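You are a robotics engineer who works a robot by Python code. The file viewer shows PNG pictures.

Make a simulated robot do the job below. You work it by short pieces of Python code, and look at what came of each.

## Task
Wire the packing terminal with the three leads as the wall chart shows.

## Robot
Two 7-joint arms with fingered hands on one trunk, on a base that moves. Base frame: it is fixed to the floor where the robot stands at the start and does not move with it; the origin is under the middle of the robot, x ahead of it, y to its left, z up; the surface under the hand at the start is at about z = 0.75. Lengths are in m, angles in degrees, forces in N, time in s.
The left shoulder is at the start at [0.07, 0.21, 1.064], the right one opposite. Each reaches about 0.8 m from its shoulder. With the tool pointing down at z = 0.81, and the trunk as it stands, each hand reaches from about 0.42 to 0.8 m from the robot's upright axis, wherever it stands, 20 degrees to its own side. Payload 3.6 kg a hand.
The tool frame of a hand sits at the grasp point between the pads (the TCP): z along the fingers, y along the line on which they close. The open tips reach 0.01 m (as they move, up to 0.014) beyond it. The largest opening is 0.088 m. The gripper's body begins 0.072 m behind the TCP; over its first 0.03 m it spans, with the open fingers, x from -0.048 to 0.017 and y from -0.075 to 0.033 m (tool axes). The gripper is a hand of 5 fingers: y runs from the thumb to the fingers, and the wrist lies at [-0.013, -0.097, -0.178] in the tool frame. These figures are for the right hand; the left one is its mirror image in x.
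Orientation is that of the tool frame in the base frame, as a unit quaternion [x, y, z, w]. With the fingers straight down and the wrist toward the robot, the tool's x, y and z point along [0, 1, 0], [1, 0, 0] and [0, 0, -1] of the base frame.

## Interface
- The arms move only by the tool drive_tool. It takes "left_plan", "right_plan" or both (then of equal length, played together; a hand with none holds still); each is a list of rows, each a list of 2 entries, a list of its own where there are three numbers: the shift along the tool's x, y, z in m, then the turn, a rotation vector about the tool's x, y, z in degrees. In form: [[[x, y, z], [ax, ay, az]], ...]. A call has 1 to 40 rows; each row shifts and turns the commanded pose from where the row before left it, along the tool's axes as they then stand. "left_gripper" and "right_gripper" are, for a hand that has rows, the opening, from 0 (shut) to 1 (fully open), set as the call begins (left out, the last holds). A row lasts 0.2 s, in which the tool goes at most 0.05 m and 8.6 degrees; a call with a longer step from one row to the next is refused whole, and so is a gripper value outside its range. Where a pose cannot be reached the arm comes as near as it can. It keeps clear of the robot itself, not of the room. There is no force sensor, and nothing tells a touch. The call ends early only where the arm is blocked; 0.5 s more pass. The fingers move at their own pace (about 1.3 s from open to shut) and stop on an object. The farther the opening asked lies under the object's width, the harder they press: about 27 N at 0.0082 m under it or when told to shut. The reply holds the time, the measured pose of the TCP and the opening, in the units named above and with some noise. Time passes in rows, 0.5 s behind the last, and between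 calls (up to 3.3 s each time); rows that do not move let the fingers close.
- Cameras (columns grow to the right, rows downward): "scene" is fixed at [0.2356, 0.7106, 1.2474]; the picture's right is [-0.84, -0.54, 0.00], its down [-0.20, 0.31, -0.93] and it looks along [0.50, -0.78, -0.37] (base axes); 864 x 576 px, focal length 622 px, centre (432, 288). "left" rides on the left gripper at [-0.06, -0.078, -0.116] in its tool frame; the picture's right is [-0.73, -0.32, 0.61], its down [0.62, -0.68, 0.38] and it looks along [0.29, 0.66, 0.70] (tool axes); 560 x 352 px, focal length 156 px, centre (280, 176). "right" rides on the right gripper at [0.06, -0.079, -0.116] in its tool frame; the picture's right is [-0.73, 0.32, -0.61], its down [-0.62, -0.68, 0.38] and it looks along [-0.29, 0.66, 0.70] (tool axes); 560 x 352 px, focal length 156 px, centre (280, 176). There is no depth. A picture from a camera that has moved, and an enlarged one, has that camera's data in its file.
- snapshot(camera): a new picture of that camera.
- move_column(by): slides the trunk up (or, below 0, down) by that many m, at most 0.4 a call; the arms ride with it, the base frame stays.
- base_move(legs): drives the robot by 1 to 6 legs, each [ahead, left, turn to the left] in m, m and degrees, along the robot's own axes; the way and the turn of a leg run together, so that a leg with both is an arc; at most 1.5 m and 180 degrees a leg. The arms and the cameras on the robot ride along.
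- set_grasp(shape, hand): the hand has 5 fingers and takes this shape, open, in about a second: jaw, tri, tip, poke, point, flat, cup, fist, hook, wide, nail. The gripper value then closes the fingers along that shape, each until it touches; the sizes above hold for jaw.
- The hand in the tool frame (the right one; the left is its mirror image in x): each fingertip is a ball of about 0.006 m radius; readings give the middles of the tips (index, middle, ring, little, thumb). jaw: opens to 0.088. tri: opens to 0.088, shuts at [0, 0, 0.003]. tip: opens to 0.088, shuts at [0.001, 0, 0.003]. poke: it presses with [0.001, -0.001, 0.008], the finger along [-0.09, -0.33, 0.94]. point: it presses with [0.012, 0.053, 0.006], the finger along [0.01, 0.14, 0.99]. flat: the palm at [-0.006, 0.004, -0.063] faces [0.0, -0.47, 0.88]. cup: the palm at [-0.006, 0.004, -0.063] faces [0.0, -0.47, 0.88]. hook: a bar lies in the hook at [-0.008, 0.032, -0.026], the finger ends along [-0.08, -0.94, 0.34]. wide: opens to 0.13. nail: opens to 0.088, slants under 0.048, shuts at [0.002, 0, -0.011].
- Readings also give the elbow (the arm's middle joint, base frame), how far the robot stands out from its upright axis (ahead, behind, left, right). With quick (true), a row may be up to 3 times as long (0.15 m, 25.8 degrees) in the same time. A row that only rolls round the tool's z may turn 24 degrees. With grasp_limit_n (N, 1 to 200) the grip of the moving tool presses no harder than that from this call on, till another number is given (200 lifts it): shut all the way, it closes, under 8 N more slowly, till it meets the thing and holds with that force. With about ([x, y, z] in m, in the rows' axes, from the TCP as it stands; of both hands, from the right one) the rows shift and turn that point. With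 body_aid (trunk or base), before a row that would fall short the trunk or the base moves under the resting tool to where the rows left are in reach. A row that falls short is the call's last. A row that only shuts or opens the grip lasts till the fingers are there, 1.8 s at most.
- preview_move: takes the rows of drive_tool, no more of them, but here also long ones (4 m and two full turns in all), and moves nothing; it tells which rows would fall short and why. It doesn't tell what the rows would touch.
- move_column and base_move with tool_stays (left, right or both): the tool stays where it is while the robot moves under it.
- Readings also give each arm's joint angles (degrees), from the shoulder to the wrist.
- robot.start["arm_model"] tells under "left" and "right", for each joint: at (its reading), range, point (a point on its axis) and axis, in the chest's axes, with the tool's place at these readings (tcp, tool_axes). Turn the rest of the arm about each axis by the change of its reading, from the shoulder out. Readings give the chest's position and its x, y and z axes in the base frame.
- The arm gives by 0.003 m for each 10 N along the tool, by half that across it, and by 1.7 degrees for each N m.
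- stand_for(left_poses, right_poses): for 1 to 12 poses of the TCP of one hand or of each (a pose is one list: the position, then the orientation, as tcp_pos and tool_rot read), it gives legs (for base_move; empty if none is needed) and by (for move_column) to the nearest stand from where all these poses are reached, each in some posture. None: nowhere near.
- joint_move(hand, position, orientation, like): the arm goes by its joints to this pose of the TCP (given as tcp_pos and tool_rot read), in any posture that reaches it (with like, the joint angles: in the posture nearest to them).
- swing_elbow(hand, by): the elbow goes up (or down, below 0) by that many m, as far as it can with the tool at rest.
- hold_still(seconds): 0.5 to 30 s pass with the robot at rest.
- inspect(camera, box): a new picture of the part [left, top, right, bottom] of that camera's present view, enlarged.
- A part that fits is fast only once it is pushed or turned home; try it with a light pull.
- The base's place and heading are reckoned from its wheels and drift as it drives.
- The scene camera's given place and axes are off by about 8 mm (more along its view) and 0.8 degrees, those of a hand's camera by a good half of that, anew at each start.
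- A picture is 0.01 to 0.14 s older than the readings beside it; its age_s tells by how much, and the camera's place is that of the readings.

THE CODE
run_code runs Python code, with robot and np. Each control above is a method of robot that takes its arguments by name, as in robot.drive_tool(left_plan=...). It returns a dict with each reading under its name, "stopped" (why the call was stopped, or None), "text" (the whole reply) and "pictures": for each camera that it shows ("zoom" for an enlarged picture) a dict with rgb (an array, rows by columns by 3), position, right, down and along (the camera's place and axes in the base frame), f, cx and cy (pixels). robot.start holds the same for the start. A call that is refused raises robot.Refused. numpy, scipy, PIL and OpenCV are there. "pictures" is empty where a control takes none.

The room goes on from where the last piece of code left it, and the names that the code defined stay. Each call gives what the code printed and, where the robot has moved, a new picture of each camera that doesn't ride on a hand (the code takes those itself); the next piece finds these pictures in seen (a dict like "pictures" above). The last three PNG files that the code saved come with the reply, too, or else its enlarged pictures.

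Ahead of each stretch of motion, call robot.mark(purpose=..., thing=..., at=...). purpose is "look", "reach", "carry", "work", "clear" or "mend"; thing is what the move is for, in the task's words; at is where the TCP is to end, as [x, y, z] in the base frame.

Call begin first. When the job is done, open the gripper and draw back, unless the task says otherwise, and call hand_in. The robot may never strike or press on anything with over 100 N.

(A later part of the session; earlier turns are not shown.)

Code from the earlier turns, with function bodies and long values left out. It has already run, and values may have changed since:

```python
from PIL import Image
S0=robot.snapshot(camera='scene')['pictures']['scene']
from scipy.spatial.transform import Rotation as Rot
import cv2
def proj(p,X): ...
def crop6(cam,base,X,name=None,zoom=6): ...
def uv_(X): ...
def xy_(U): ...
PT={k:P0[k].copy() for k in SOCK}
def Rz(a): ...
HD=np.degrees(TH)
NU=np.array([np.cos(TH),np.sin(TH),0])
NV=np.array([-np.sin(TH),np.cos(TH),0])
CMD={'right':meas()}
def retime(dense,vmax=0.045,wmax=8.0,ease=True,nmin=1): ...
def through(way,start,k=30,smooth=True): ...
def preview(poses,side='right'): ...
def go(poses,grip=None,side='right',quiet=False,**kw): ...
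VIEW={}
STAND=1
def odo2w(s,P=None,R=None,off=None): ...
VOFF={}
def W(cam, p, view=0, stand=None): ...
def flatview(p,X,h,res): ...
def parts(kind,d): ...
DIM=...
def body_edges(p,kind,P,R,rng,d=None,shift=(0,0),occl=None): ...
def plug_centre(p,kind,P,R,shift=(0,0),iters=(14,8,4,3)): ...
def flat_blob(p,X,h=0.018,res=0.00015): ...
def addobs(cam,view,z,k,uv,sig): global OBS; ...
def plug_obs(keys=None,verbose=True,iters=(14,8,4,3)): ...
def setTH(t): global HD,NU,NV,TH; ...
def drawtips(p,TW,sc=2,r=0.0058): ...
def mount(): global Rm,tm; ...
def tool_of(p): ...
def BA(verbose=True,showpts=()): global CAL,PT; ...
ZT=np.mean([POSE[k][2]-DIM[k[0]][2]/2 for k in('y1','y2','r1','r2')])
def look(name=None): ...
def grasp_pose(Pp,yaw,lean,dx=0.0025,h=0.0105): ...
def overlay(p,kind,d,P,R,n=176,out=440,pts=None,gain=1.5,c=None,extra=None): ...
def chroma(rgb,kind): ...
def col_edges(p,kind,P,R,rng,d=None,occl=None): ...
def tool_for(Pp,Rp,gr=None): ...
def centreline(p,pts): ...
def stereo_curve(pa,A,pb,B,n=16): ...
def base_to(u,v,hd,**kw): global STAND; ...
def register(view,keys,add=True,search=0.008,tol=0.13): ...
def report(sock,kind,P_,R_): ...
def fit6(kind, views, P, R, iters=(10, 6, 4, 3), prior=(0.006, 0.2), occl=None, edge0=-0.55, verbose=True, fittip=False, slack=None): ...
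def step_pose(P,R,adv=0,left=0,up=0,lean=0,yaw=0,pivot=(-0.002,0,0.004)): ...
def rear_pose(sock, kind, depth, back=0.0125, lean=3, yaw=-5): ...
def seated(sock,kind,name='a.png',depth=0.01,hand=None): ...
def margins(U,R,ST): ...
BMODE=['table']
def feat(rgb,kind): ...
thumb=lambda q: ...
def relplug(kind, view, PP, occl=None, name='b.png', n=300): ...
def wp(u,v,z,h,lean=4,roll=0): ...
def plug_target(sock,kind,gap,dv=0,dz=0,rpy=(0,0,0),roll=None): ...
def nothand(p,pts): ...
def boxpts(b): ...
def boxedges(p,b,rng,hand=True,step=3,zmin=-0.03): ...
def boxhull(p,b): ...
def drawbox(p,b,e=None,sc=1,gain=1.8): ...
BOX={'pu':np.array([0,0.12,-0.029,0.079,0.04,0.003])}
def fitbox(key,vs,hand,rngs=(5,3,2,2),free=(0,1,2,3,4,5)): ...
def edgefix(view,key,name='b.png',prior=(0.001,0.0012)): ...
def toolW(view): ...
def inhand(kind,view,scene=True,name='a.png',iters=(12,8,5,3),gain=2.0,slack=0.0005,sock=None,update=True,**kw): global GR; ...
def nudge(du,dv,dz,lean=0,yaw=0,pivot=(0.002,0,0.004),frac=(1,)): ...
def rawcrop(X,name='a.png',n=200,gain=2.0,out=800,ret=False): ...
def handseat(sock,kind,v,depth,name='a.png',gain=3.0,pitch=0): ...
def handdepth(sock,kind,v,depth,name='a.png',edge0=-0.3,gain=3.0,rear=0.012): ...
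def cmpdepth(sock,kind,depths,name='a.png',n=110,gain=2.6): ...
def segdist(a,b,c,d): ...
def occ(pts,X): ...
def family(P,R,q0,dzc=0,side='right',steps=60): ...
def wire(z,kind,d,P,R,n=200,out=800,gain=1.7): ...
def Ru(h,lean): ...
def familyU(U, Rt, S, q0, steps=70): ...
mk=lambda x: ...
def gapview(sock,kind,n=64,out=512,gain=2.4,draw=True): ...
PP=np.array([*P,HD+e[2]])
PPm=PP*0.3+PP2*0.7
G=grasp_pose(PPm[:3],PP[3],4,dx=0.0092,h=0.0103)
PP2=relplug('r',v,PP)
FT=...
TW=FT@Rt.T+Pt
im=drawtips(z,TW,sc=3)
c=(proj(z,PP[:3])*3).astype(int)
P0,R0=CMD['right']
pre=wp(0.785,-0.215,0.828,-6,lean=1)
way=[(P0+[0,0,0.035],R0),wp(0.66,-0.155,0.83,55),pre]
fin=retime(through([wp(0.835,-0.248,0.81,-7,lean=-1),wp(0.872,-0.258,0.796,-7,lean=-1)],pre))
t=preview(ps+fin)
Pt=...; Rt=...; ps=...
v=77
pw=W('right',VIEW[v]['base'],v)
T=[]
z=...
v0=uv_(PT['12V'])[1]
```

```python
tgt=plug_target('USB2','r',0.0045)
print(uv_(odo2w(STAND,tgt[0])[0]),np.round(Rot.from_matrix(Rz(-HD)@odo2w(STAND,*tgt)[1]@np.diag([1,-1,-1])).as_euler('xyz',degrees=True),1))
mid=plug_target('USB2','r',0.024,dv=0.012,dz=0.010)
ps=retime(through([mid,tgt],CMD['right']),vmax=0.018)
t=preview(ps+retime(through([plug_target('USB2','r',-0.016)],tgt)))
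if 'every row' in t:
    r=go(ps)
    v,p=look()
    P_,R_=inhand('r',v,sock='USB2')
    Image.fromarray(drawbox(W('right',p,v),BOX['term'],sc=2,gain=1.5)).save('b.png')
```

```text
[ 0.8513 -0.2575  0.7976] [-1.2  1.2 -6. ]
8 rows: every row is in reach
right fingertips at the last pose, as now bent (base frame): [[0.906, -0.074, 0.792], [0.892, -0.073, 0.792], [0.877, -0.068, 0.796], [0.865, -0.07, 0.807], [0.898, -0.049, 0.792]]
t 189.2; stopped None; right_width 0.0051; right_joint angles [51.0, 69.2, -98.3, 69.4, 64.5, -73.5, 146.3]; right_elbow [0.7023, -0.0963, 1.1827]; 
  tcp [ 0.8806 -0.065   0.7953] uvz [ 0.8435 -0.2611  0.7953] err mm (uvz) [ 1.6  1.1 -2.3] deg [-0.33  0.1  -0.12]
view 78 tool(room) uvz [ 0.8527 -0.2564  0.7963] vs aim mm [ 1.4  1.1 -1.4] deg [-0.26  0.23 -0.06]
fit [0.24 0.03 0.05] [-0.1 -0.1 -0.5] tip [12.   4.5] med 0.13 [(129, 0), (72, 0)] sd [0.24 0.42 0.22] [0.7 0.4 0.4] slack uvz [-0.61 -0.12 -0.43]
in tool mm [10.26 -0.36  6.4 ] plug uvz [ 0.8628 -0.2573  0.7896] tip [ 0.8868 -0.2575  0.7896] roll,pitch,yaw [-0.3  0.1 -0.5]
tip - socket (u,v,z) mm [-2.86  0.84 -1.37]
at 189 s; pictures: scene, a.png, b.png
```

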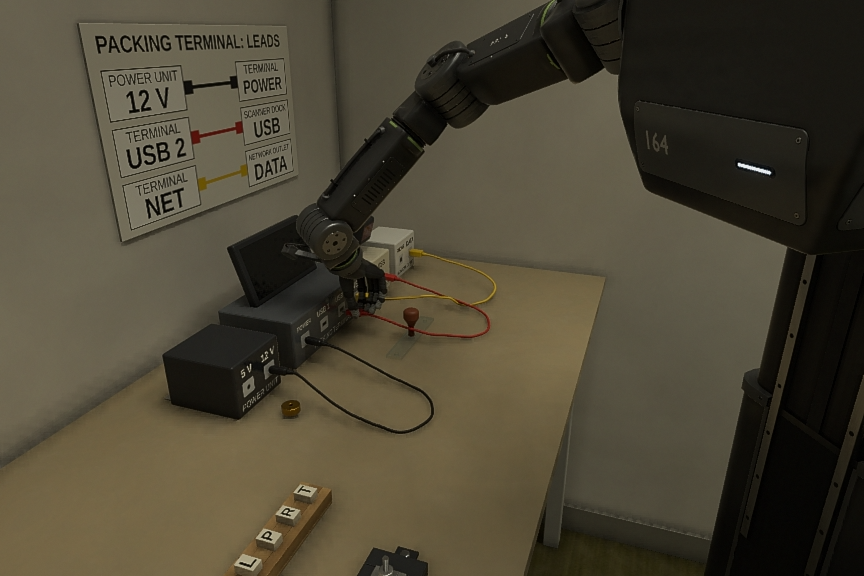

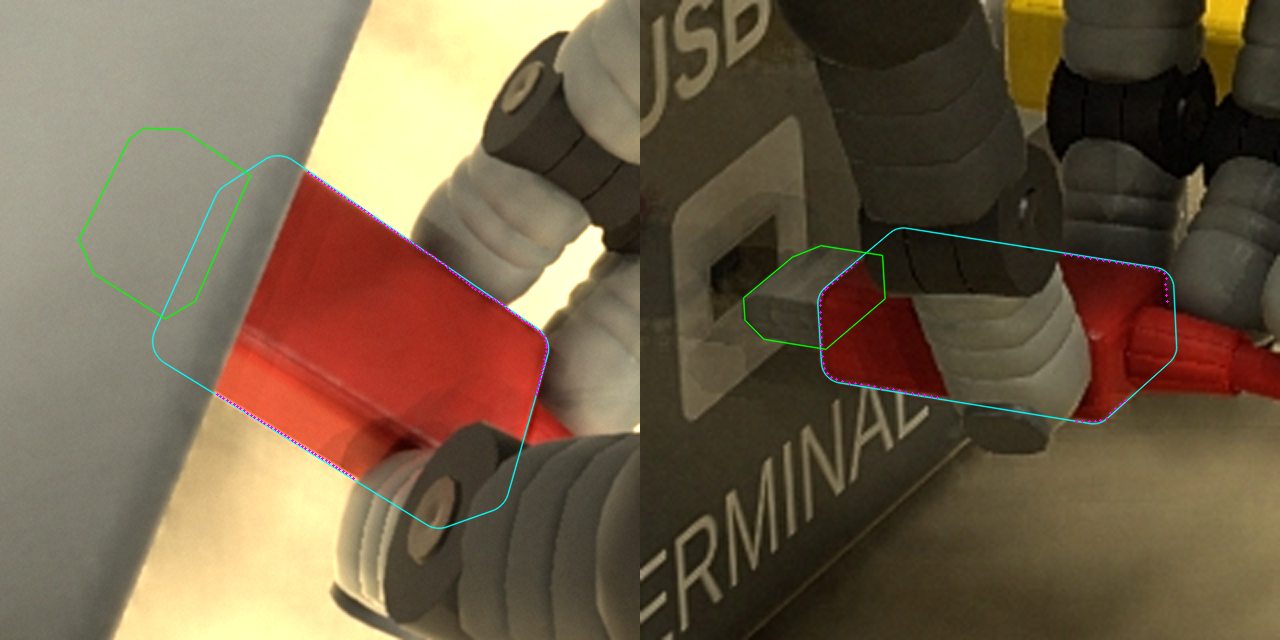

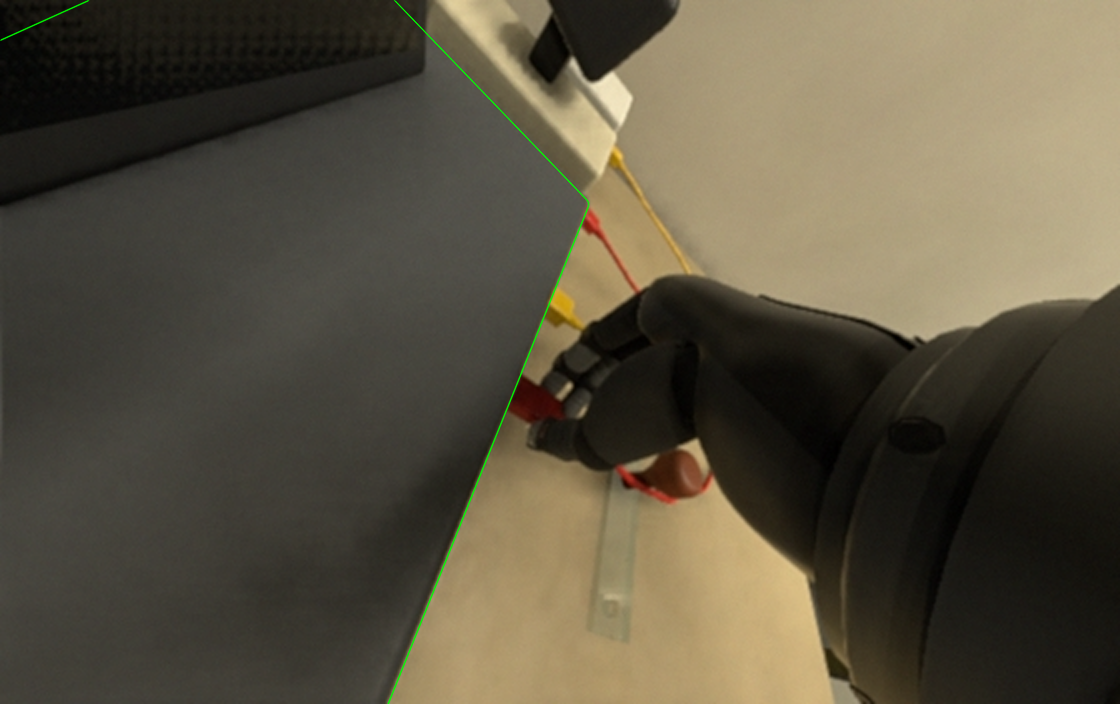

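```python
robot.mark(purpose='work',thing='red plug into USB 2',at=[float(x) for x in CMD['right'][0]+NU*0.012])
ps=nudge(0.0068,-0.0007,0.0014,frac=((0.0,0.8),(0.15,1),(0.45,1),(0.78,1),(1,1)))
r=go(ps);aim=CMD['right']
v,p=look()
P_,R_=inhand('r',v,sock='USB2')
rawcrop(PT['USB2']-NU*0.01,'b.png',n=160,gain=2.2)
```

```text
t 190.6; stopped None; right_width 0.0051; right_joint angles [51.2, 68.8, -97.9, 67.9, 64.7, -73.6, 145.1]; right_elbow [0.6992, -0.0931, 1.183]; 
  tcp [ 0.8866 -0.0675  0.7972] uvz [ 0.8488 -0.2648  0.7972] err mm (uvz) [-1.4 -3.  -0.5] deg [-0.03 -0.06 -0.06]
view 79 tool(room) uvz [ 0.8568 -0.2589  0.7972] vs aim mm [-2.8 -1.7 -0.5] deg [-0.01 -0.11  0.06]
fit [0.35 0.8  0.34] [0.4 1.  0.6] tip [12.   4.5] med 0.21 [(91, 0), (71, 0)] sd [0.25 0.43 0.23] [0.7 0.5 0.5] slack uvz [-1.09 -0.39 -0.44]
in tool mm [10.53 -1.17  6.04] plug uvz [ 0.8672 -0.2589  0.7909] tip [ 0.8912 -0.2589  0.7905] roll,pitch,yaw [0.1 1.  0.1]
tip - socket (u,v,z) mm [ 1.57 -0.55 -0.52]
at 191 s; pictures: scene, a.png, b.png
```

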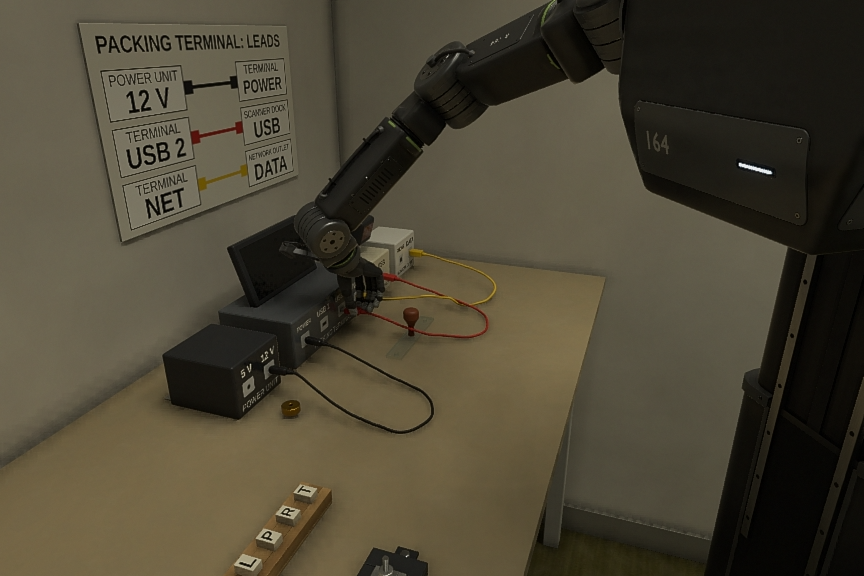

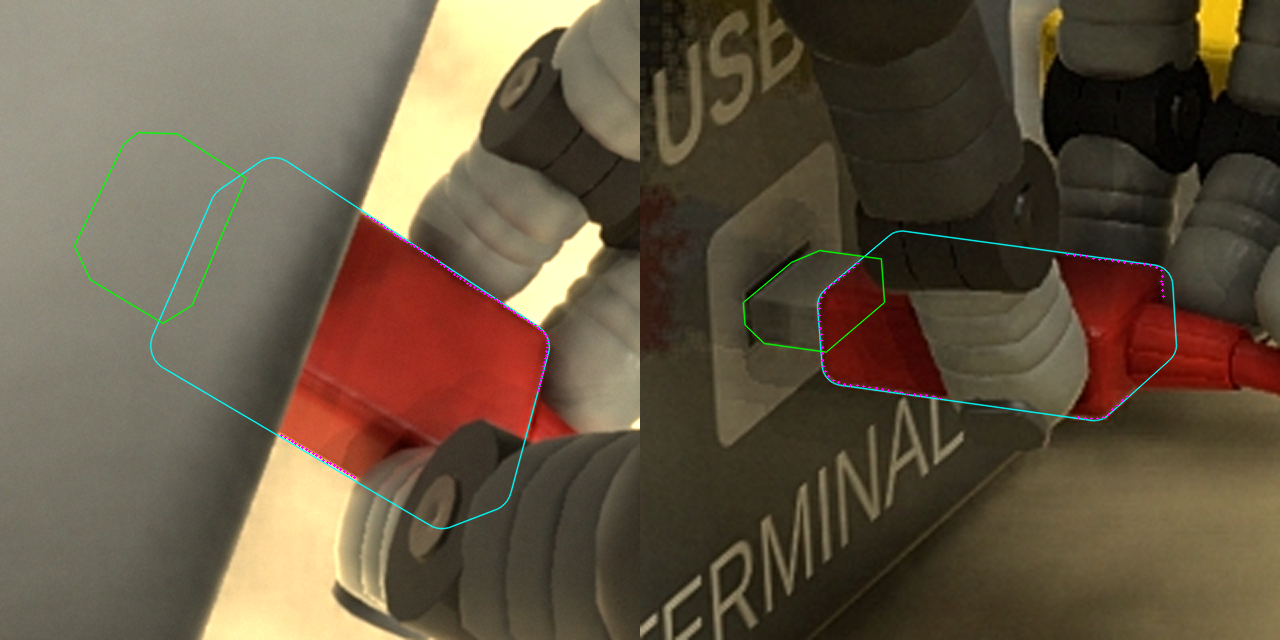

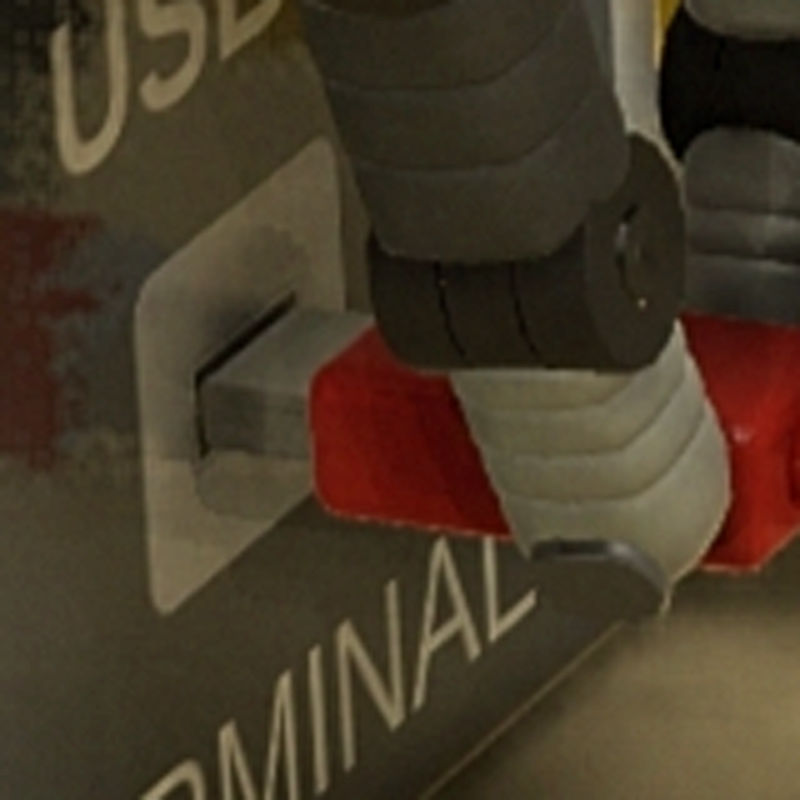

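```python
ps=nudge(0.0125,0.0016,0.0,frac=((0.2,0.4),(0.42,0.6),(0.64,0.8),(0.84,1),(1,1)))
t=preview(ps)
if 'every row' in t:
    r=go(ps);aim=CMD['right'];print(r['right_fingertips'])
    v,p=look()
    d=seated('USB2','r',depth=0.0085)
    Image.fromarray(np.hstack([gapview('USB2','r',n=90,out=540,draw=dr) for dr in (True,False)])).save('b.png')
```

```text
5 rows: every row is in reach
right fingertips at the last pose, as now bent (base frame): [[0.905, -0.073, 0.794], [0.89, -0.072, 0.794], [0.876, -0.068, 0.798], [0.863, -0.07, 0.808], [0.896, -0.048, 0.794]]
t 192.2; stopped None; right_width 0.0053; right_joint angles [51.5, 66.9, -97.3, 64.2, 65.4, -74.0, 143.0]; right_elbow [0.7033, -0.0849, 1.1788]; 
  tcp [ 0.8945 -0.0618  0.7971] uvz [ 0.8578 -0.2611  0.7971] err mm (uvz) [-2.2  1.  -0.1] deg [-0.17  0.15 -0.23]
[[0.0048, 0.0136, 0.0049], [-0.0105, 0.0124, 0.0045], [-0.0226, 0.004, -0.0001], [-0.0361, 0.0055, -0.0102], [-0.0017, -0.0106, 0.003]]
view 80 tool(room) uvz [ 0.8672 -0.2562  0.7983] vs aim mm [-2.1  1.1  1.1] deg [-0.13  0.22 -0.24]
USB2 depth mm 8.35 gap 0.65 pitch,yaw [1.5 0.3] dz -0.08 med 0.25 68
at 192 s; pictures: scene, a.png, b.png
```

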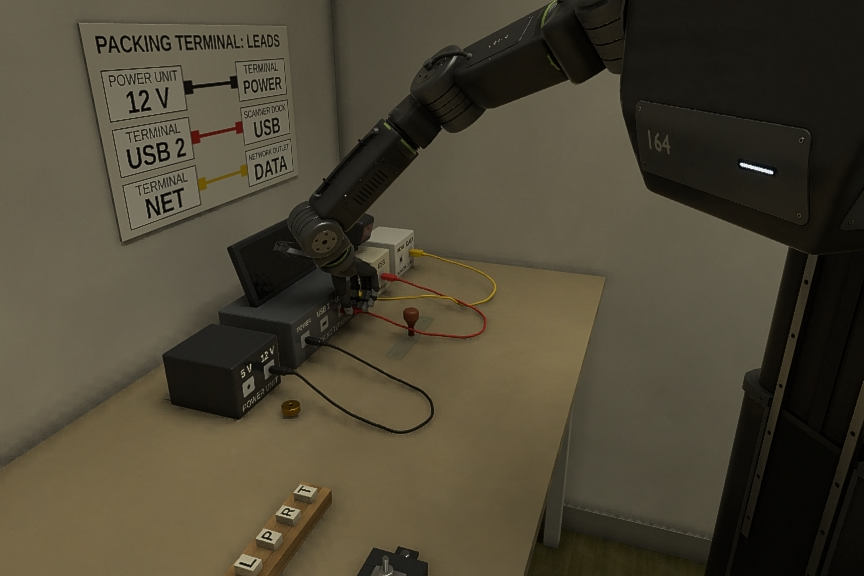

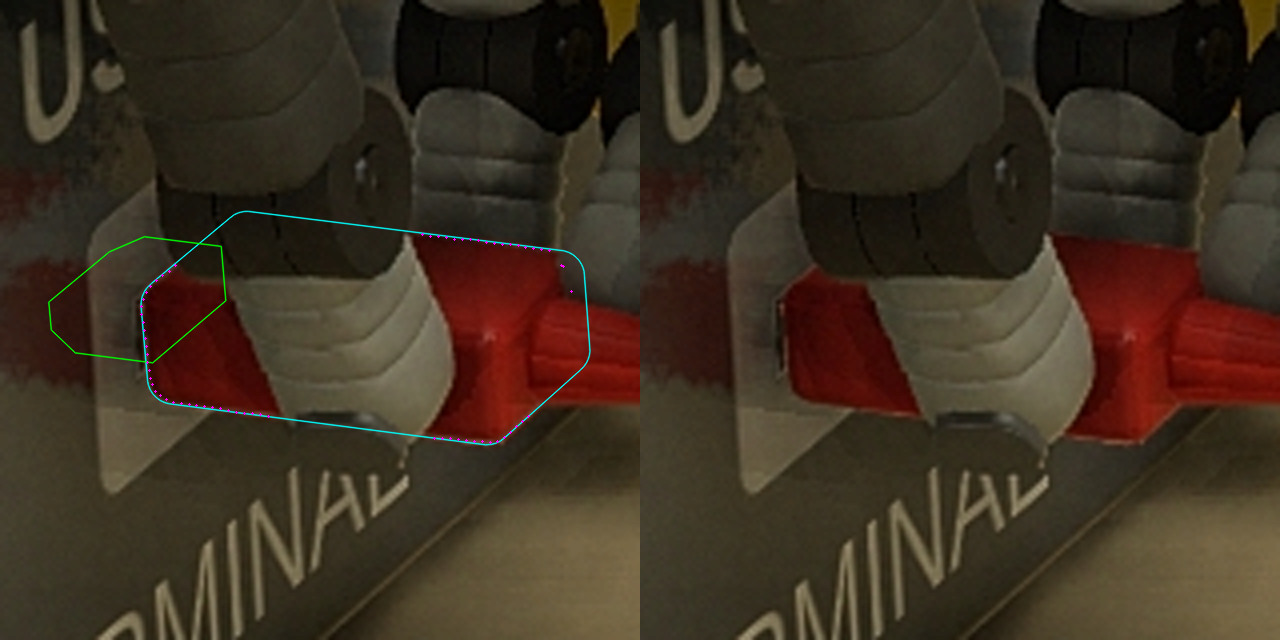

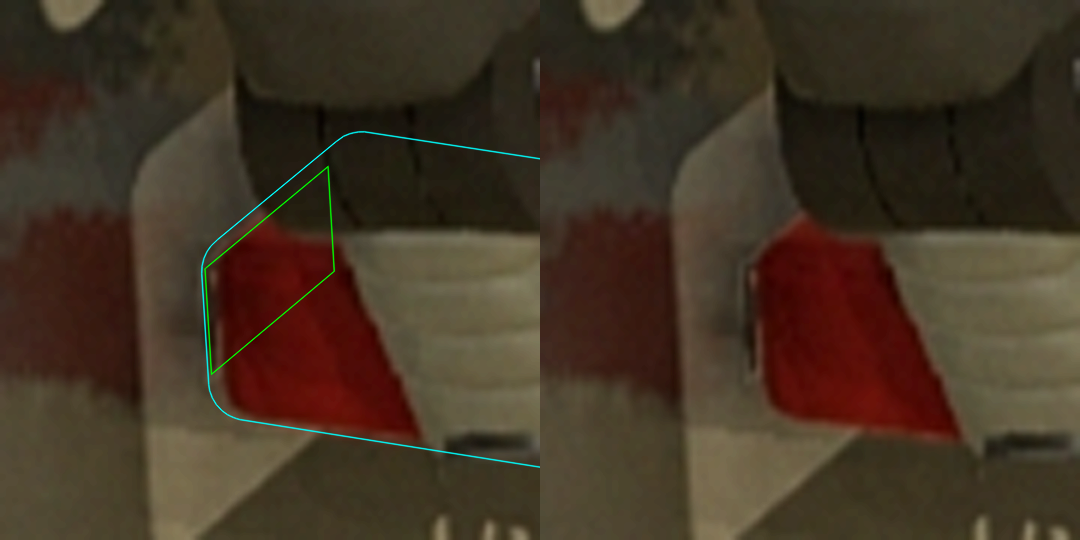

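```python
ps=nudge(0.0018,0.0014,-0.0005,frac=(0.6,1))
r=go(ps);print(r['right_fingertips'])
v,p=look()
d=seated('USB2','r',depth=0.0085)
Image.fromarray(np.hstack([gapview('USB2','r',n=90,out=540,draw=dr) for dr in (True,False)])).save('b.png')
```

```text
t 192.8; stopped None; right_width 0.0053; right_joint angles [51.5, 66.6, -97.2, 63.6, 65.6, -74.1, 142.6]; right_elbow [0.7032, -0.0834, 1.1751]; 
  tcp [ 0.8958 -0.0629  0.7979] uvz [ 0.8588 -0.2624  0.7979] err mm (uvz) [-0.9 -2.9  0.1] deg [ 0.12  0.08 -0.11]
[[0.0048, 0.0136, 0.0049], [-0.0105, 0.0124, 0.0045], [-0.0226, 0.004, -0.0001], [-0.0361, 0.0055, -0.0102], [-0.0017, -0.0106, 0.003]]
view 81 tool(room) uvz [ 0.8679 -0.256   0.7993] vs aim mm [-1.1 -1.3  1.5] deg [ 0.12  0.01 -0.08]
USB2 depth mm 9.36 gap -0.36 pitch,yaw [1.9 1. ] dz -0.09 med 0.22 68
at 193 s; pictures: scene, a.png, b.png
```

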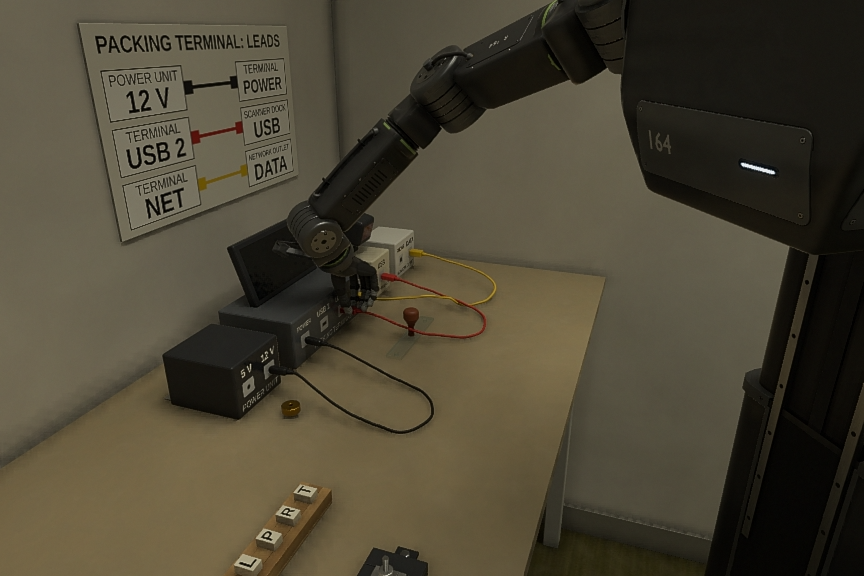

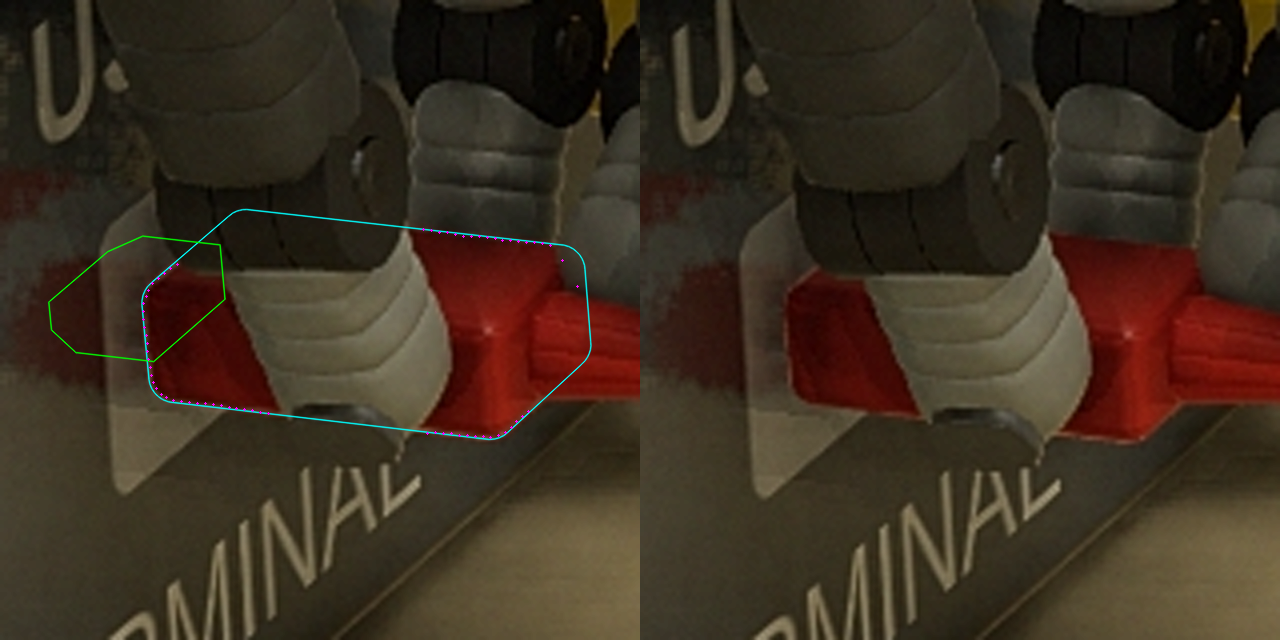

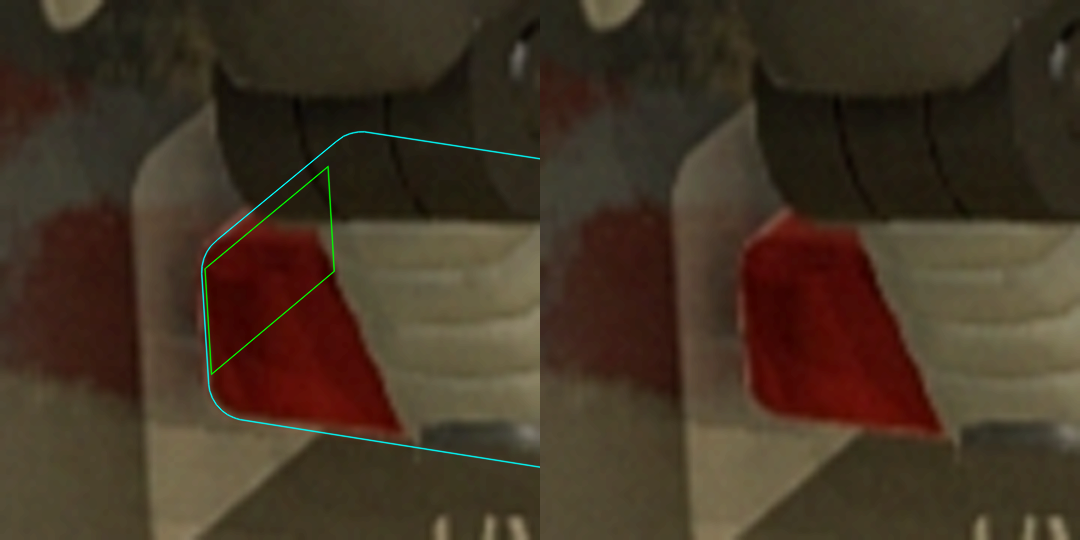

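```python
ps=nudge(-0.0078,-0.0008,0,frac=(0.45,0.8,1))
r=go(ps);aim=CMD['right'];print(r['right_fingertips'])
v,p=look()
d=seated('USB2','r',depth=0.009)
Image.fromarray(np.hstack([gapview('USB2','r',n=90,out=540,draw=dr) for dr in (True,False)])).save('b.png')
```

```text
t 193.7; stopped None; right_width 0.0052; right_joint angles [51.3, 67.6, -97.2, 65.9, 64.8, -73.9, 144.0]; right_elbow [0.7029, -0.0904, 1.1827]; 
  tcp [ 0.8938 -0.0624  0.7968] uvz [ 0.857  -0.2615  0.7968] err mm (uvz) [ 6.2  0.1 -2.5] deg [ 0.03 -0.3   0.44]
[[0.0048, 0.0136, 0.0049], [-0.0096, 0.0106, 0.0036], [-0.0226, 0.004, -0.0001], [-0.0361, 0.0055, -0.0102], [0.0011, -0.0115, 0.0034]]
view 82 tool(room) uvz [ 0.8662 -0.2561  0.7987] vs aim mm [ 6.1  0.7 -0.6] deg [-0.08 -0.3   0.2 ]
USB2 depth mm 9.6 gap -0.6 pitch,yaw [-0.2 -0. ] dz -0.3 med 0.16 71
at 194 s; pictures: scene, a.png, b.png
```

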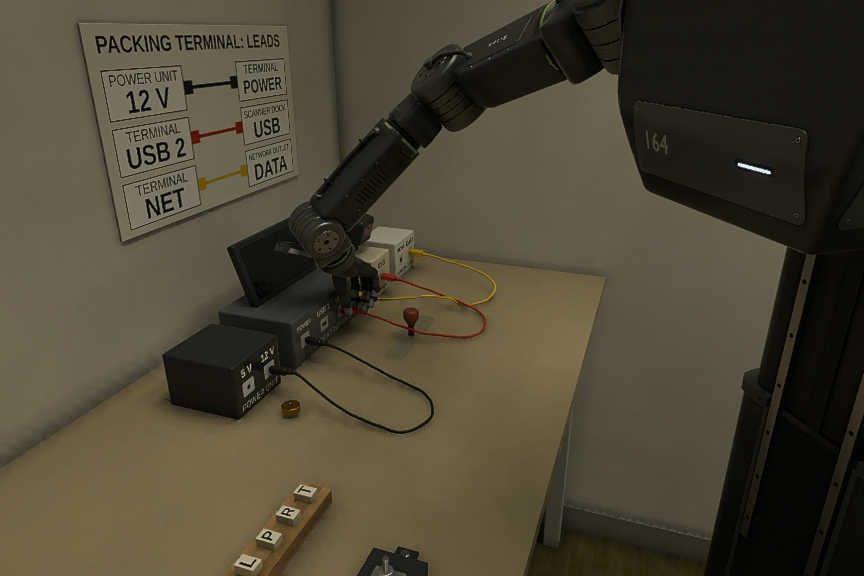

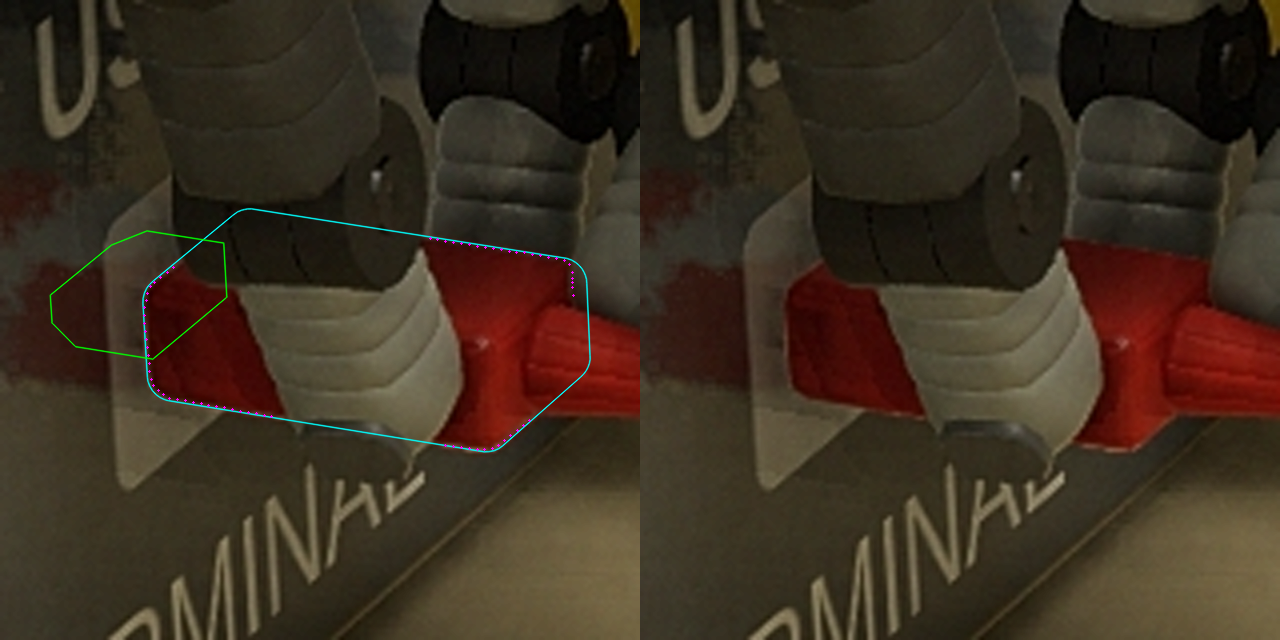

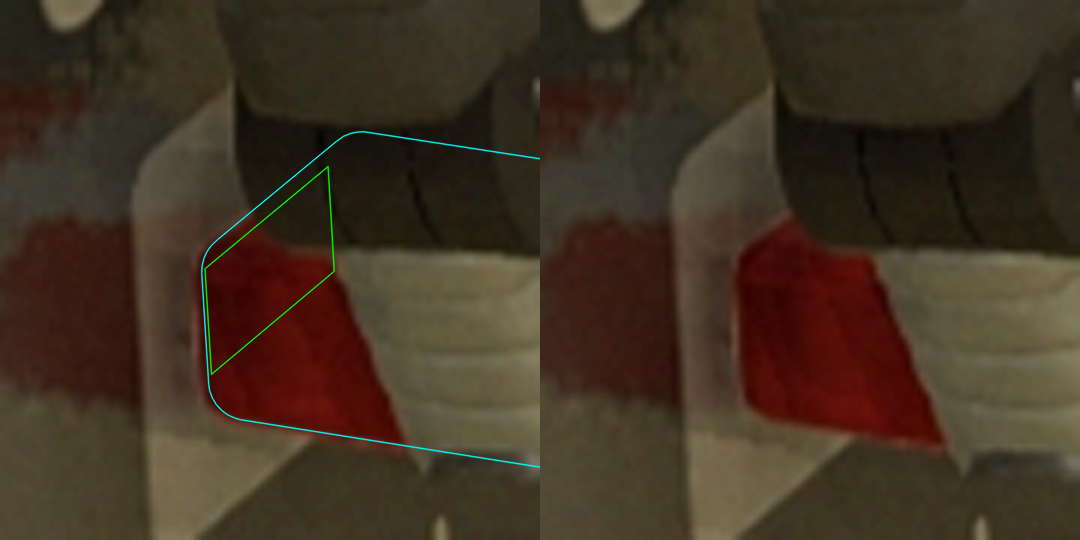

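```python
P0,R0=CMD['right'];P0=P0-NU*0.0015;CMD['right']=(P0,R0)
up=(P0+[0,0,0.045]-NU*0.012,R0)
end=wp(0.795,-0.13,0.885,12,lean=0)
ps=[CMD['right']]*2+retime(through([up,end],CMD['right']),vmax=0.035)
t=preview(ps)
# what the hand camera will see from there
Pw,Rw=odo2w(STAND,*end);Pt,Rt=toolW(82);pw=W('right',VIEW[82]['base'],82);q=dict(pw)
q['position']=Pw+Rw@Rt.T@(pw['position']-Pt)
for k in ('right','down','along'): q[k]=Rw@Rt.T@np.array(pw[k])
print(uv_(q['position']),{k:np.round(proj(q,PT[k])) for k in ('12V','POWER','USB2','NET','USB','DATA')})
```

```text
9 rows: every row is in reach
right fingertips at the last pose, as now bent (base frame): [[0.807, 0.035, 0.879], [0.794, 0.032, 0.88], [0.778, 0.033, 0.884], [0.766, 0.026, 0.894], [0.793, 0.057, 0.881]]
[ 0.8342 -0.0432  0.9994] {'12V': array([ 73., 235.]), 'POWER': array([186., 170.]), 'USB2': array([248., 135.]), 'NET': array([266., 125.]), 'USB': array([289., 111.]), 'DATA': array([309., 100.])}
at 194 s; pictures: scene
```

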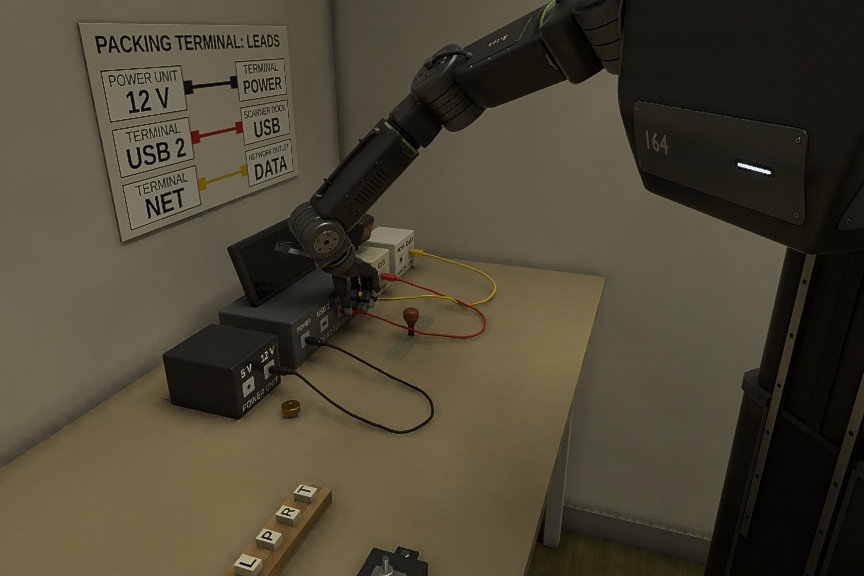

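```python
end=wp(0.825,-0.15,0.885,8,lean=0)
ps=[CMD['right']]*2+retime(through([up,end],CMD['right']),vmax=0.035)
t=preview(ps)
if 'every row' in t:
    robot.mark(purpose='clear',thing='red plug in USB 2',at=[float(x) for x in end[0]])
    r=go(ps,grip=0.38)
    v,p=look()
    register(v,['USB1','PHONE','5V'] if '5V' in PT else ['USB1','PHONE']);BA(verbose=False)
    pw=W('right',p,v);print(uv_(pw['position']))
    SK=[('12V','b'),('POWER','b'),('USB2','r'),('NET','y'),('USB','r'),('DATA','y')]
    HC={s:crop6('right',pw,PT[s]-NU*0.012) for s,k in SK}
    T=[]
    for s,k in SK:
        z=W('right',HC[s],v);c=proj(z,PT[s]-NU*0.012);n=int(np.clip(0.062*z['f']/((PT[s]-z['position'])@np.array(z['along'])),100,330))
        raw=cv2.resize(cv2.getRectSubPix(z['rgb'],(n,n),tuple(map(float,c))),(560,560),interpolation=cv2.INTER_CUBIC);T.append(np.clip(raw*1.9,0,255).astype(np.uint8))
    Image.fromarray(np.vstack([np.hstack(T[:3]),np.hstack(T[3:])])).save('a.png')
    Image.fromarray(np.clip(p['rgb']*1.5,0,255).astype(np.uint8)).resize((1120,704),Image.BICUBIC).save('h.png')
```

```text
9 rows: every row is in reach
right fingertips at the last pose, as now bent (base frame): [[0.84, 0.021, 0.879], [0.826, 0.019, 0.88], [0.811, 0.021, 0.884], [0.799, 0.015, 0.894], [0.827, 0.044, 0.881]]
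t 197.1; stopped None; right_width 0.0329; right_joint angles [94.6, 71.1, -137.0, 101.2, 63.8, -81.2, 157.7]; right_elbow [0.7172, -0.0852, 1.2619]; 
  tcp [0.8316 0.0319 0.8842] uvz [ 0.8175 -0.1556  0.8842] err mm (uvz) [ 1.  -1.2 -0.8] deg [0.11 0.02 0.11]
view 83 tool(room) uvz [ 0.8263 -0.1492  0.8834] vs aim mm [ 1.3  0.7 -1.6] deg [ 0.22 -0.03  0.22]

[ 0.8711 -0.0657  0.9982]
at 197 s; pictures: scene, a.png, h.png
```

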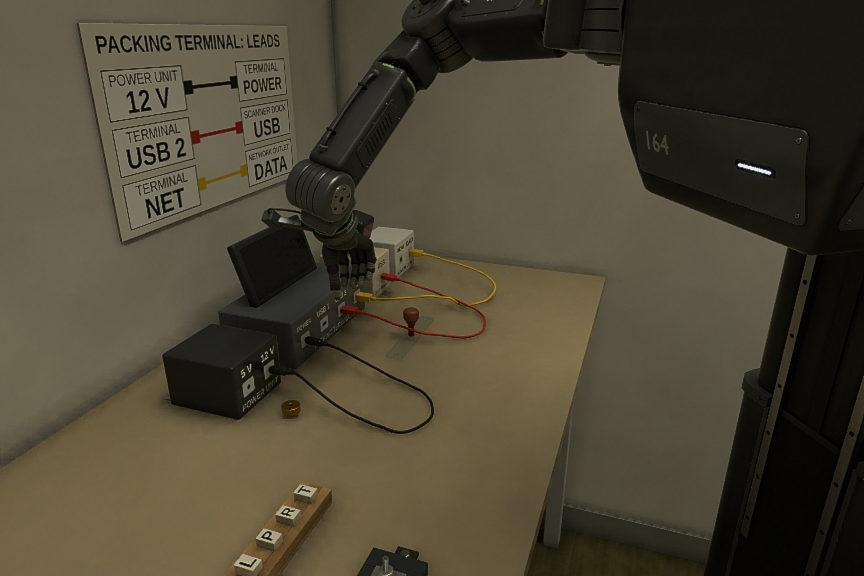

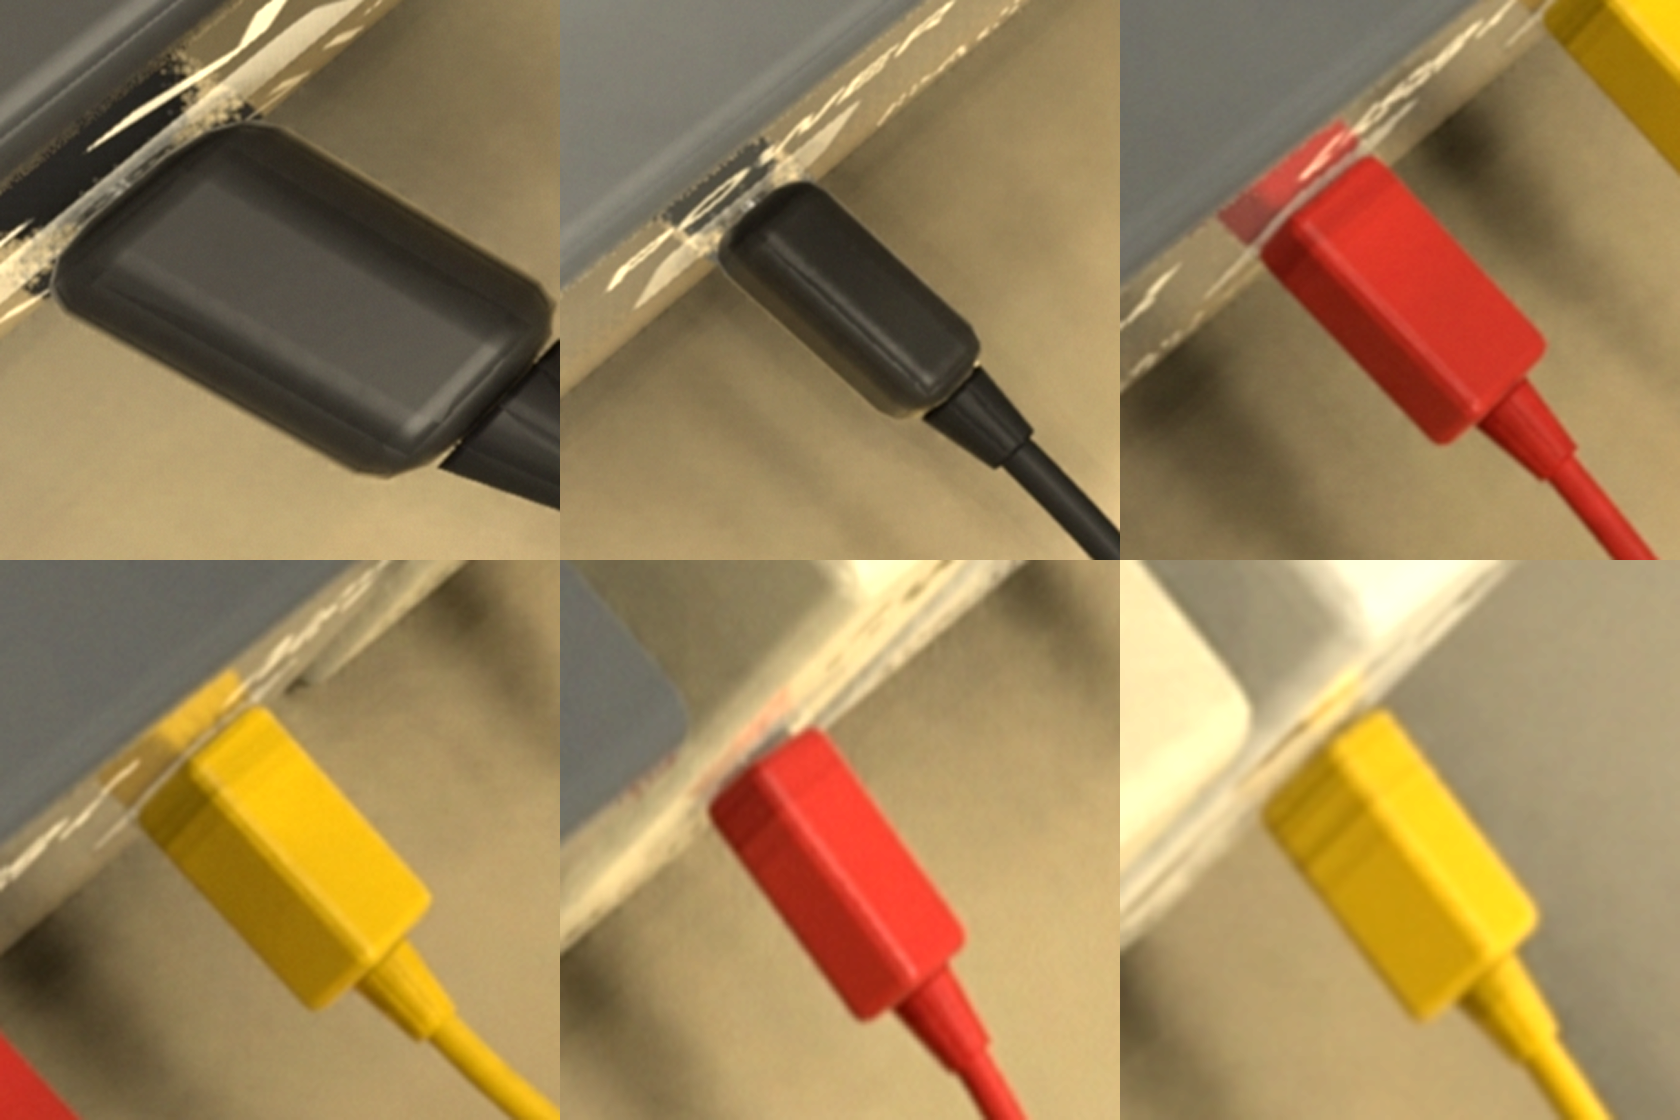

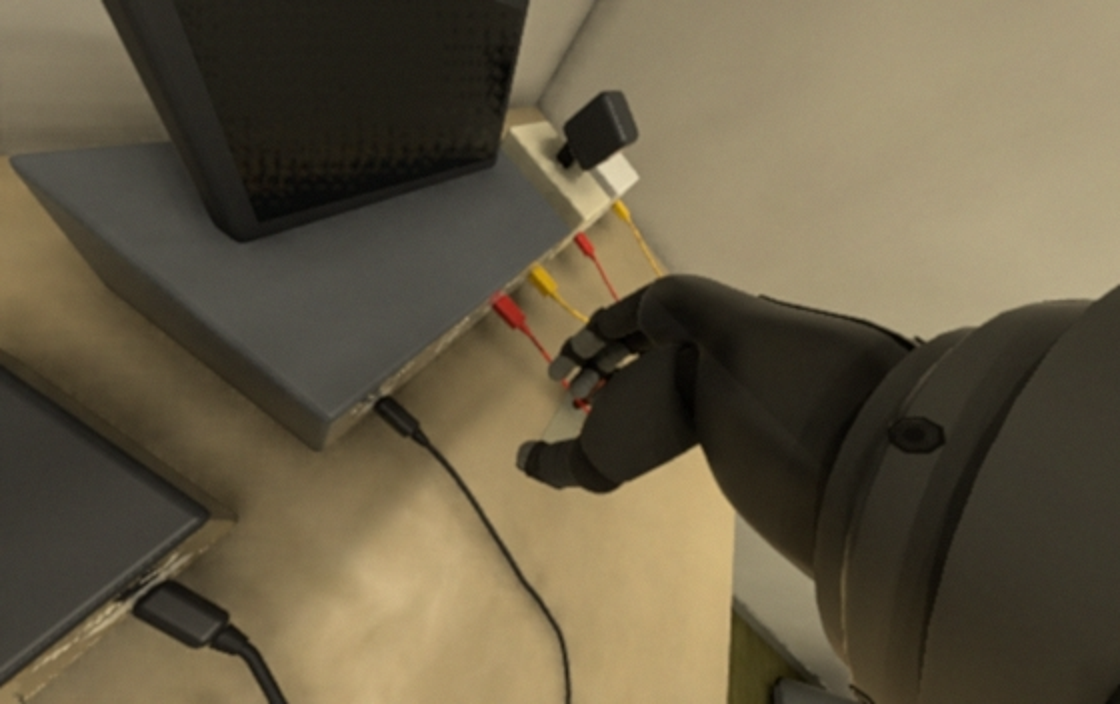

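```python
BMODE[0]='lum'
v=83
edgefix(v,['pu'],name='c.png')
T=[]
for s,k in SK:
    z1=W('right',HC[s],v);z2=W('scene',crop6('scene',W('scene',S0),PT[s]-NU*0.015))
    Pp=PT[s]-NU*DIM[k][0]/2
    P_,R_,data=fit6(k,[z1,z2],Pp,Rz(HD),iters=(10,6,4,3),slack=0.0005,prior=(0.001,0.05),edge0=-0.3 if k=='b' else -0.55,verbose=False)
    fr=P_+R_[:,0]*DIM[k][0]/2
    print(s,'front centre - socket',np.round(uv_(fr-PT[s])*1000,2),'rpy',np.round(Rot.from_matrix(Rz(-HD)@R_).as_euler('xyz',degrees=True),1),'slack',np.round(uv_(fit6.slack)*1000,2))
for s in ('12V','POWER'):
    z=W('right',HC[s],v);c=proj(z,PT[s]);n=170 if s=='12V' else 90
    raw=cv2.resize(cv2.getRectSubPix(z['rgb'],(n,n),tuple(map(float,c-0.5))),(800,800),interpolation=cv2.INTER_CUBIC);im=np.clip(raw*2.4,0,255).astype(np.uint8).copy()
    f=lambda q:np.round(((q-c)*800/n+400-0.5)*16).astype(np.int32)
    for du,col in ((0,(0,255,0)),(-0.001,(0,255,255))):
        for a,b in ((0.0075,0.011),(-0.0075,-0.011)):
            cv2.polylines(im,[f(proj(z,np.array([PT[s]+NU*du+NV*a,PT[s]+NU*du+NV*b])))],False,col,1,cv2.LINE_AA,4)
    T.append(im)
Image.fromarray(np.hstack(T)).save('a.png')
Image.fromarray(np.vstack([np.hstack([gapview(s,k,n=90,out=450,draw=False,gain=2.0) for s,k in SK[i:i+3]]) for i in (0,3)])).save('b.png')
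```

```text
Traceback (most recent call last):
  File "code156", line 3, in <module>
    edgefix(v,['pu'],name='c.png')
    ~~~~~~~^^^^^^^^^^^^^^^^^^^^^^^
  File "code86", line 21, in edgefix
    s=least_squares(res,x,x_scale=0.001);x=s.x
  File "code86", line 19, in res
    VOFF[('right',view)]=x;r=np.concatenate([sdist(boxhull(W('right',z,view),BOX[k]),e) for z,k,e in E if len(e)]);r=np.sign(r)*0.5*np.sqrt(np.log1p((r/0.5)**2))
                             ~~~~~~~~~~~~~~^^^^^^^^^^^^^^^^^^^^^^^^^^^^^^^^^^^^^^^^^^^^^^^^^^^^^^^^^^^^^^^^^^^^^^^
ValueError: need at least one array to concatenate
at 197 s; pictures: 829_zoom.png, 830_zoom.png, 831_zoom.png
```

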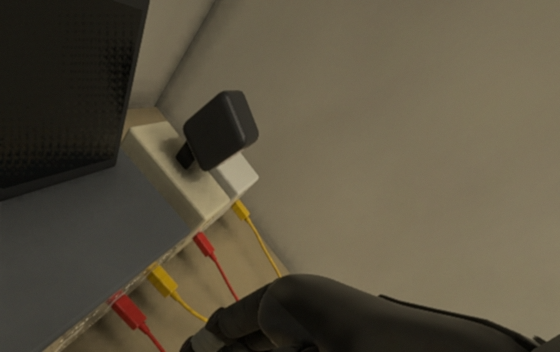

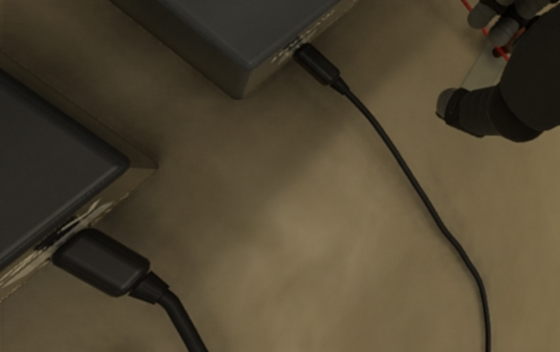

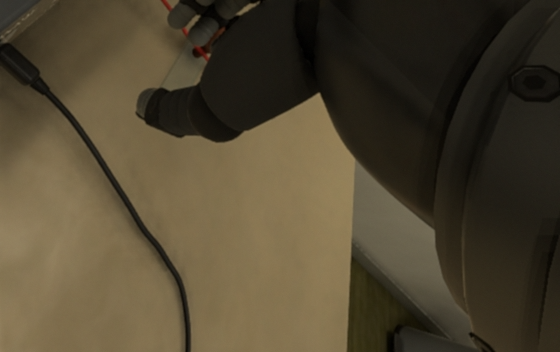

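```python
VOFF.pop(('right',v),None)
T=[]
for s,k in SK:
    z1=W('right',HC[s],v);z2=W('scene',crop6('scene',W('scene',S0),PT[s]-NU*0.015))
    Pp=PT[s]-NU*DIM[k][0]/2
    P_,R_,data=fit6(k,[z1,z2],Pp,Rz(HD),iters=(14,10,6,4,3),slack=0.001,prior=(0.0006,0.05),edge0=-0.3 if k=='b' else -0.55,verbose=False)
    fr=P_+R_[:,0]*DIM[k][0]/2
    print(s,'front centre - socket',np.round(uv_(fr-PT[s])*1000,2),'rpy',np.round(Rot.from_matrix(Rz(-HD)@R_).as_euler('xyz',degrees=True),1),'slack',np.round(uv_(fit6.slack)*1000,2))
for s in ('12V','POWER'):
    z=W('right',HC[s],v);c=proj(z,PT[s]);n=170 if s=='12V' else 90
    raw=cv2.resize(cv2.getRectSubPix(z['rgb'],(n,n),tuple(map(float,c-0.5))),(800,800),interpolation=cv2.INTER_CUBIC);im=np.clip(raw*2.4,0,255).astype(np.uint8).copy()
    f=lambda q:np.round(((q-c)*800/n+400-0.5)*16).astype(np.int32)
    for du,col in ((0,(0,255,0)),(-0.001,(0,255,255))):
        for a,b in ((0.0075,0.011),(-0.0075,-0.011)):
            cv2.polylines(im,[f(proj(z,np.array([PT[s]+NU*du+NV*a,PT[s]+NU*du+NV*b])))],False,col,1,cv2.LINE_AA,4)
    T.append(im)
Image.fromarray(np.hstack(T)).save('a.png')
Image.fromarray(np.vstack([np.hstack([gapview(s,k,n=90,out=450,draw=False,gain=2.0) for s,k in SK[i:i+3]]) for i in (0,3)])).save('b.png')
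```

```text
12V front centre - socket [-0.39 -0.09  0.3 ] rpy [6.  1.5 1.3] slack [-0.08 -0.22  1.38]
POWER front centre - socket [-0.67  0.64  0.09] rpy [ 3.3 -3.5 -0.2] slack [0.4  0.44 1.57]
USB2 front centre - socket [ 0.43 -0.04 -0.21] rpy [-0.6 -0.4 -0.5] slack [ 0.2  -0.18 -1.41]
NET front centre - socket [ 0.44 -0.08 -0.15] rpy [-0.1 -0.1  0. ] slack [ 0.24 -0.32 -1.39]
USB front centre - socket [-0.2  -0.45 -0.59] rpy [-0.5 -3.1 -3.4] slack [ 0.15  0.2  -1.07]
DATA front centre - socket [ 0.08 -0.3  -0.31] rpy [-1.  -0.8 -1.6] slack [ 0.45  0.28 -1.08]
at 197 s; pictures: a.png, b.png
```

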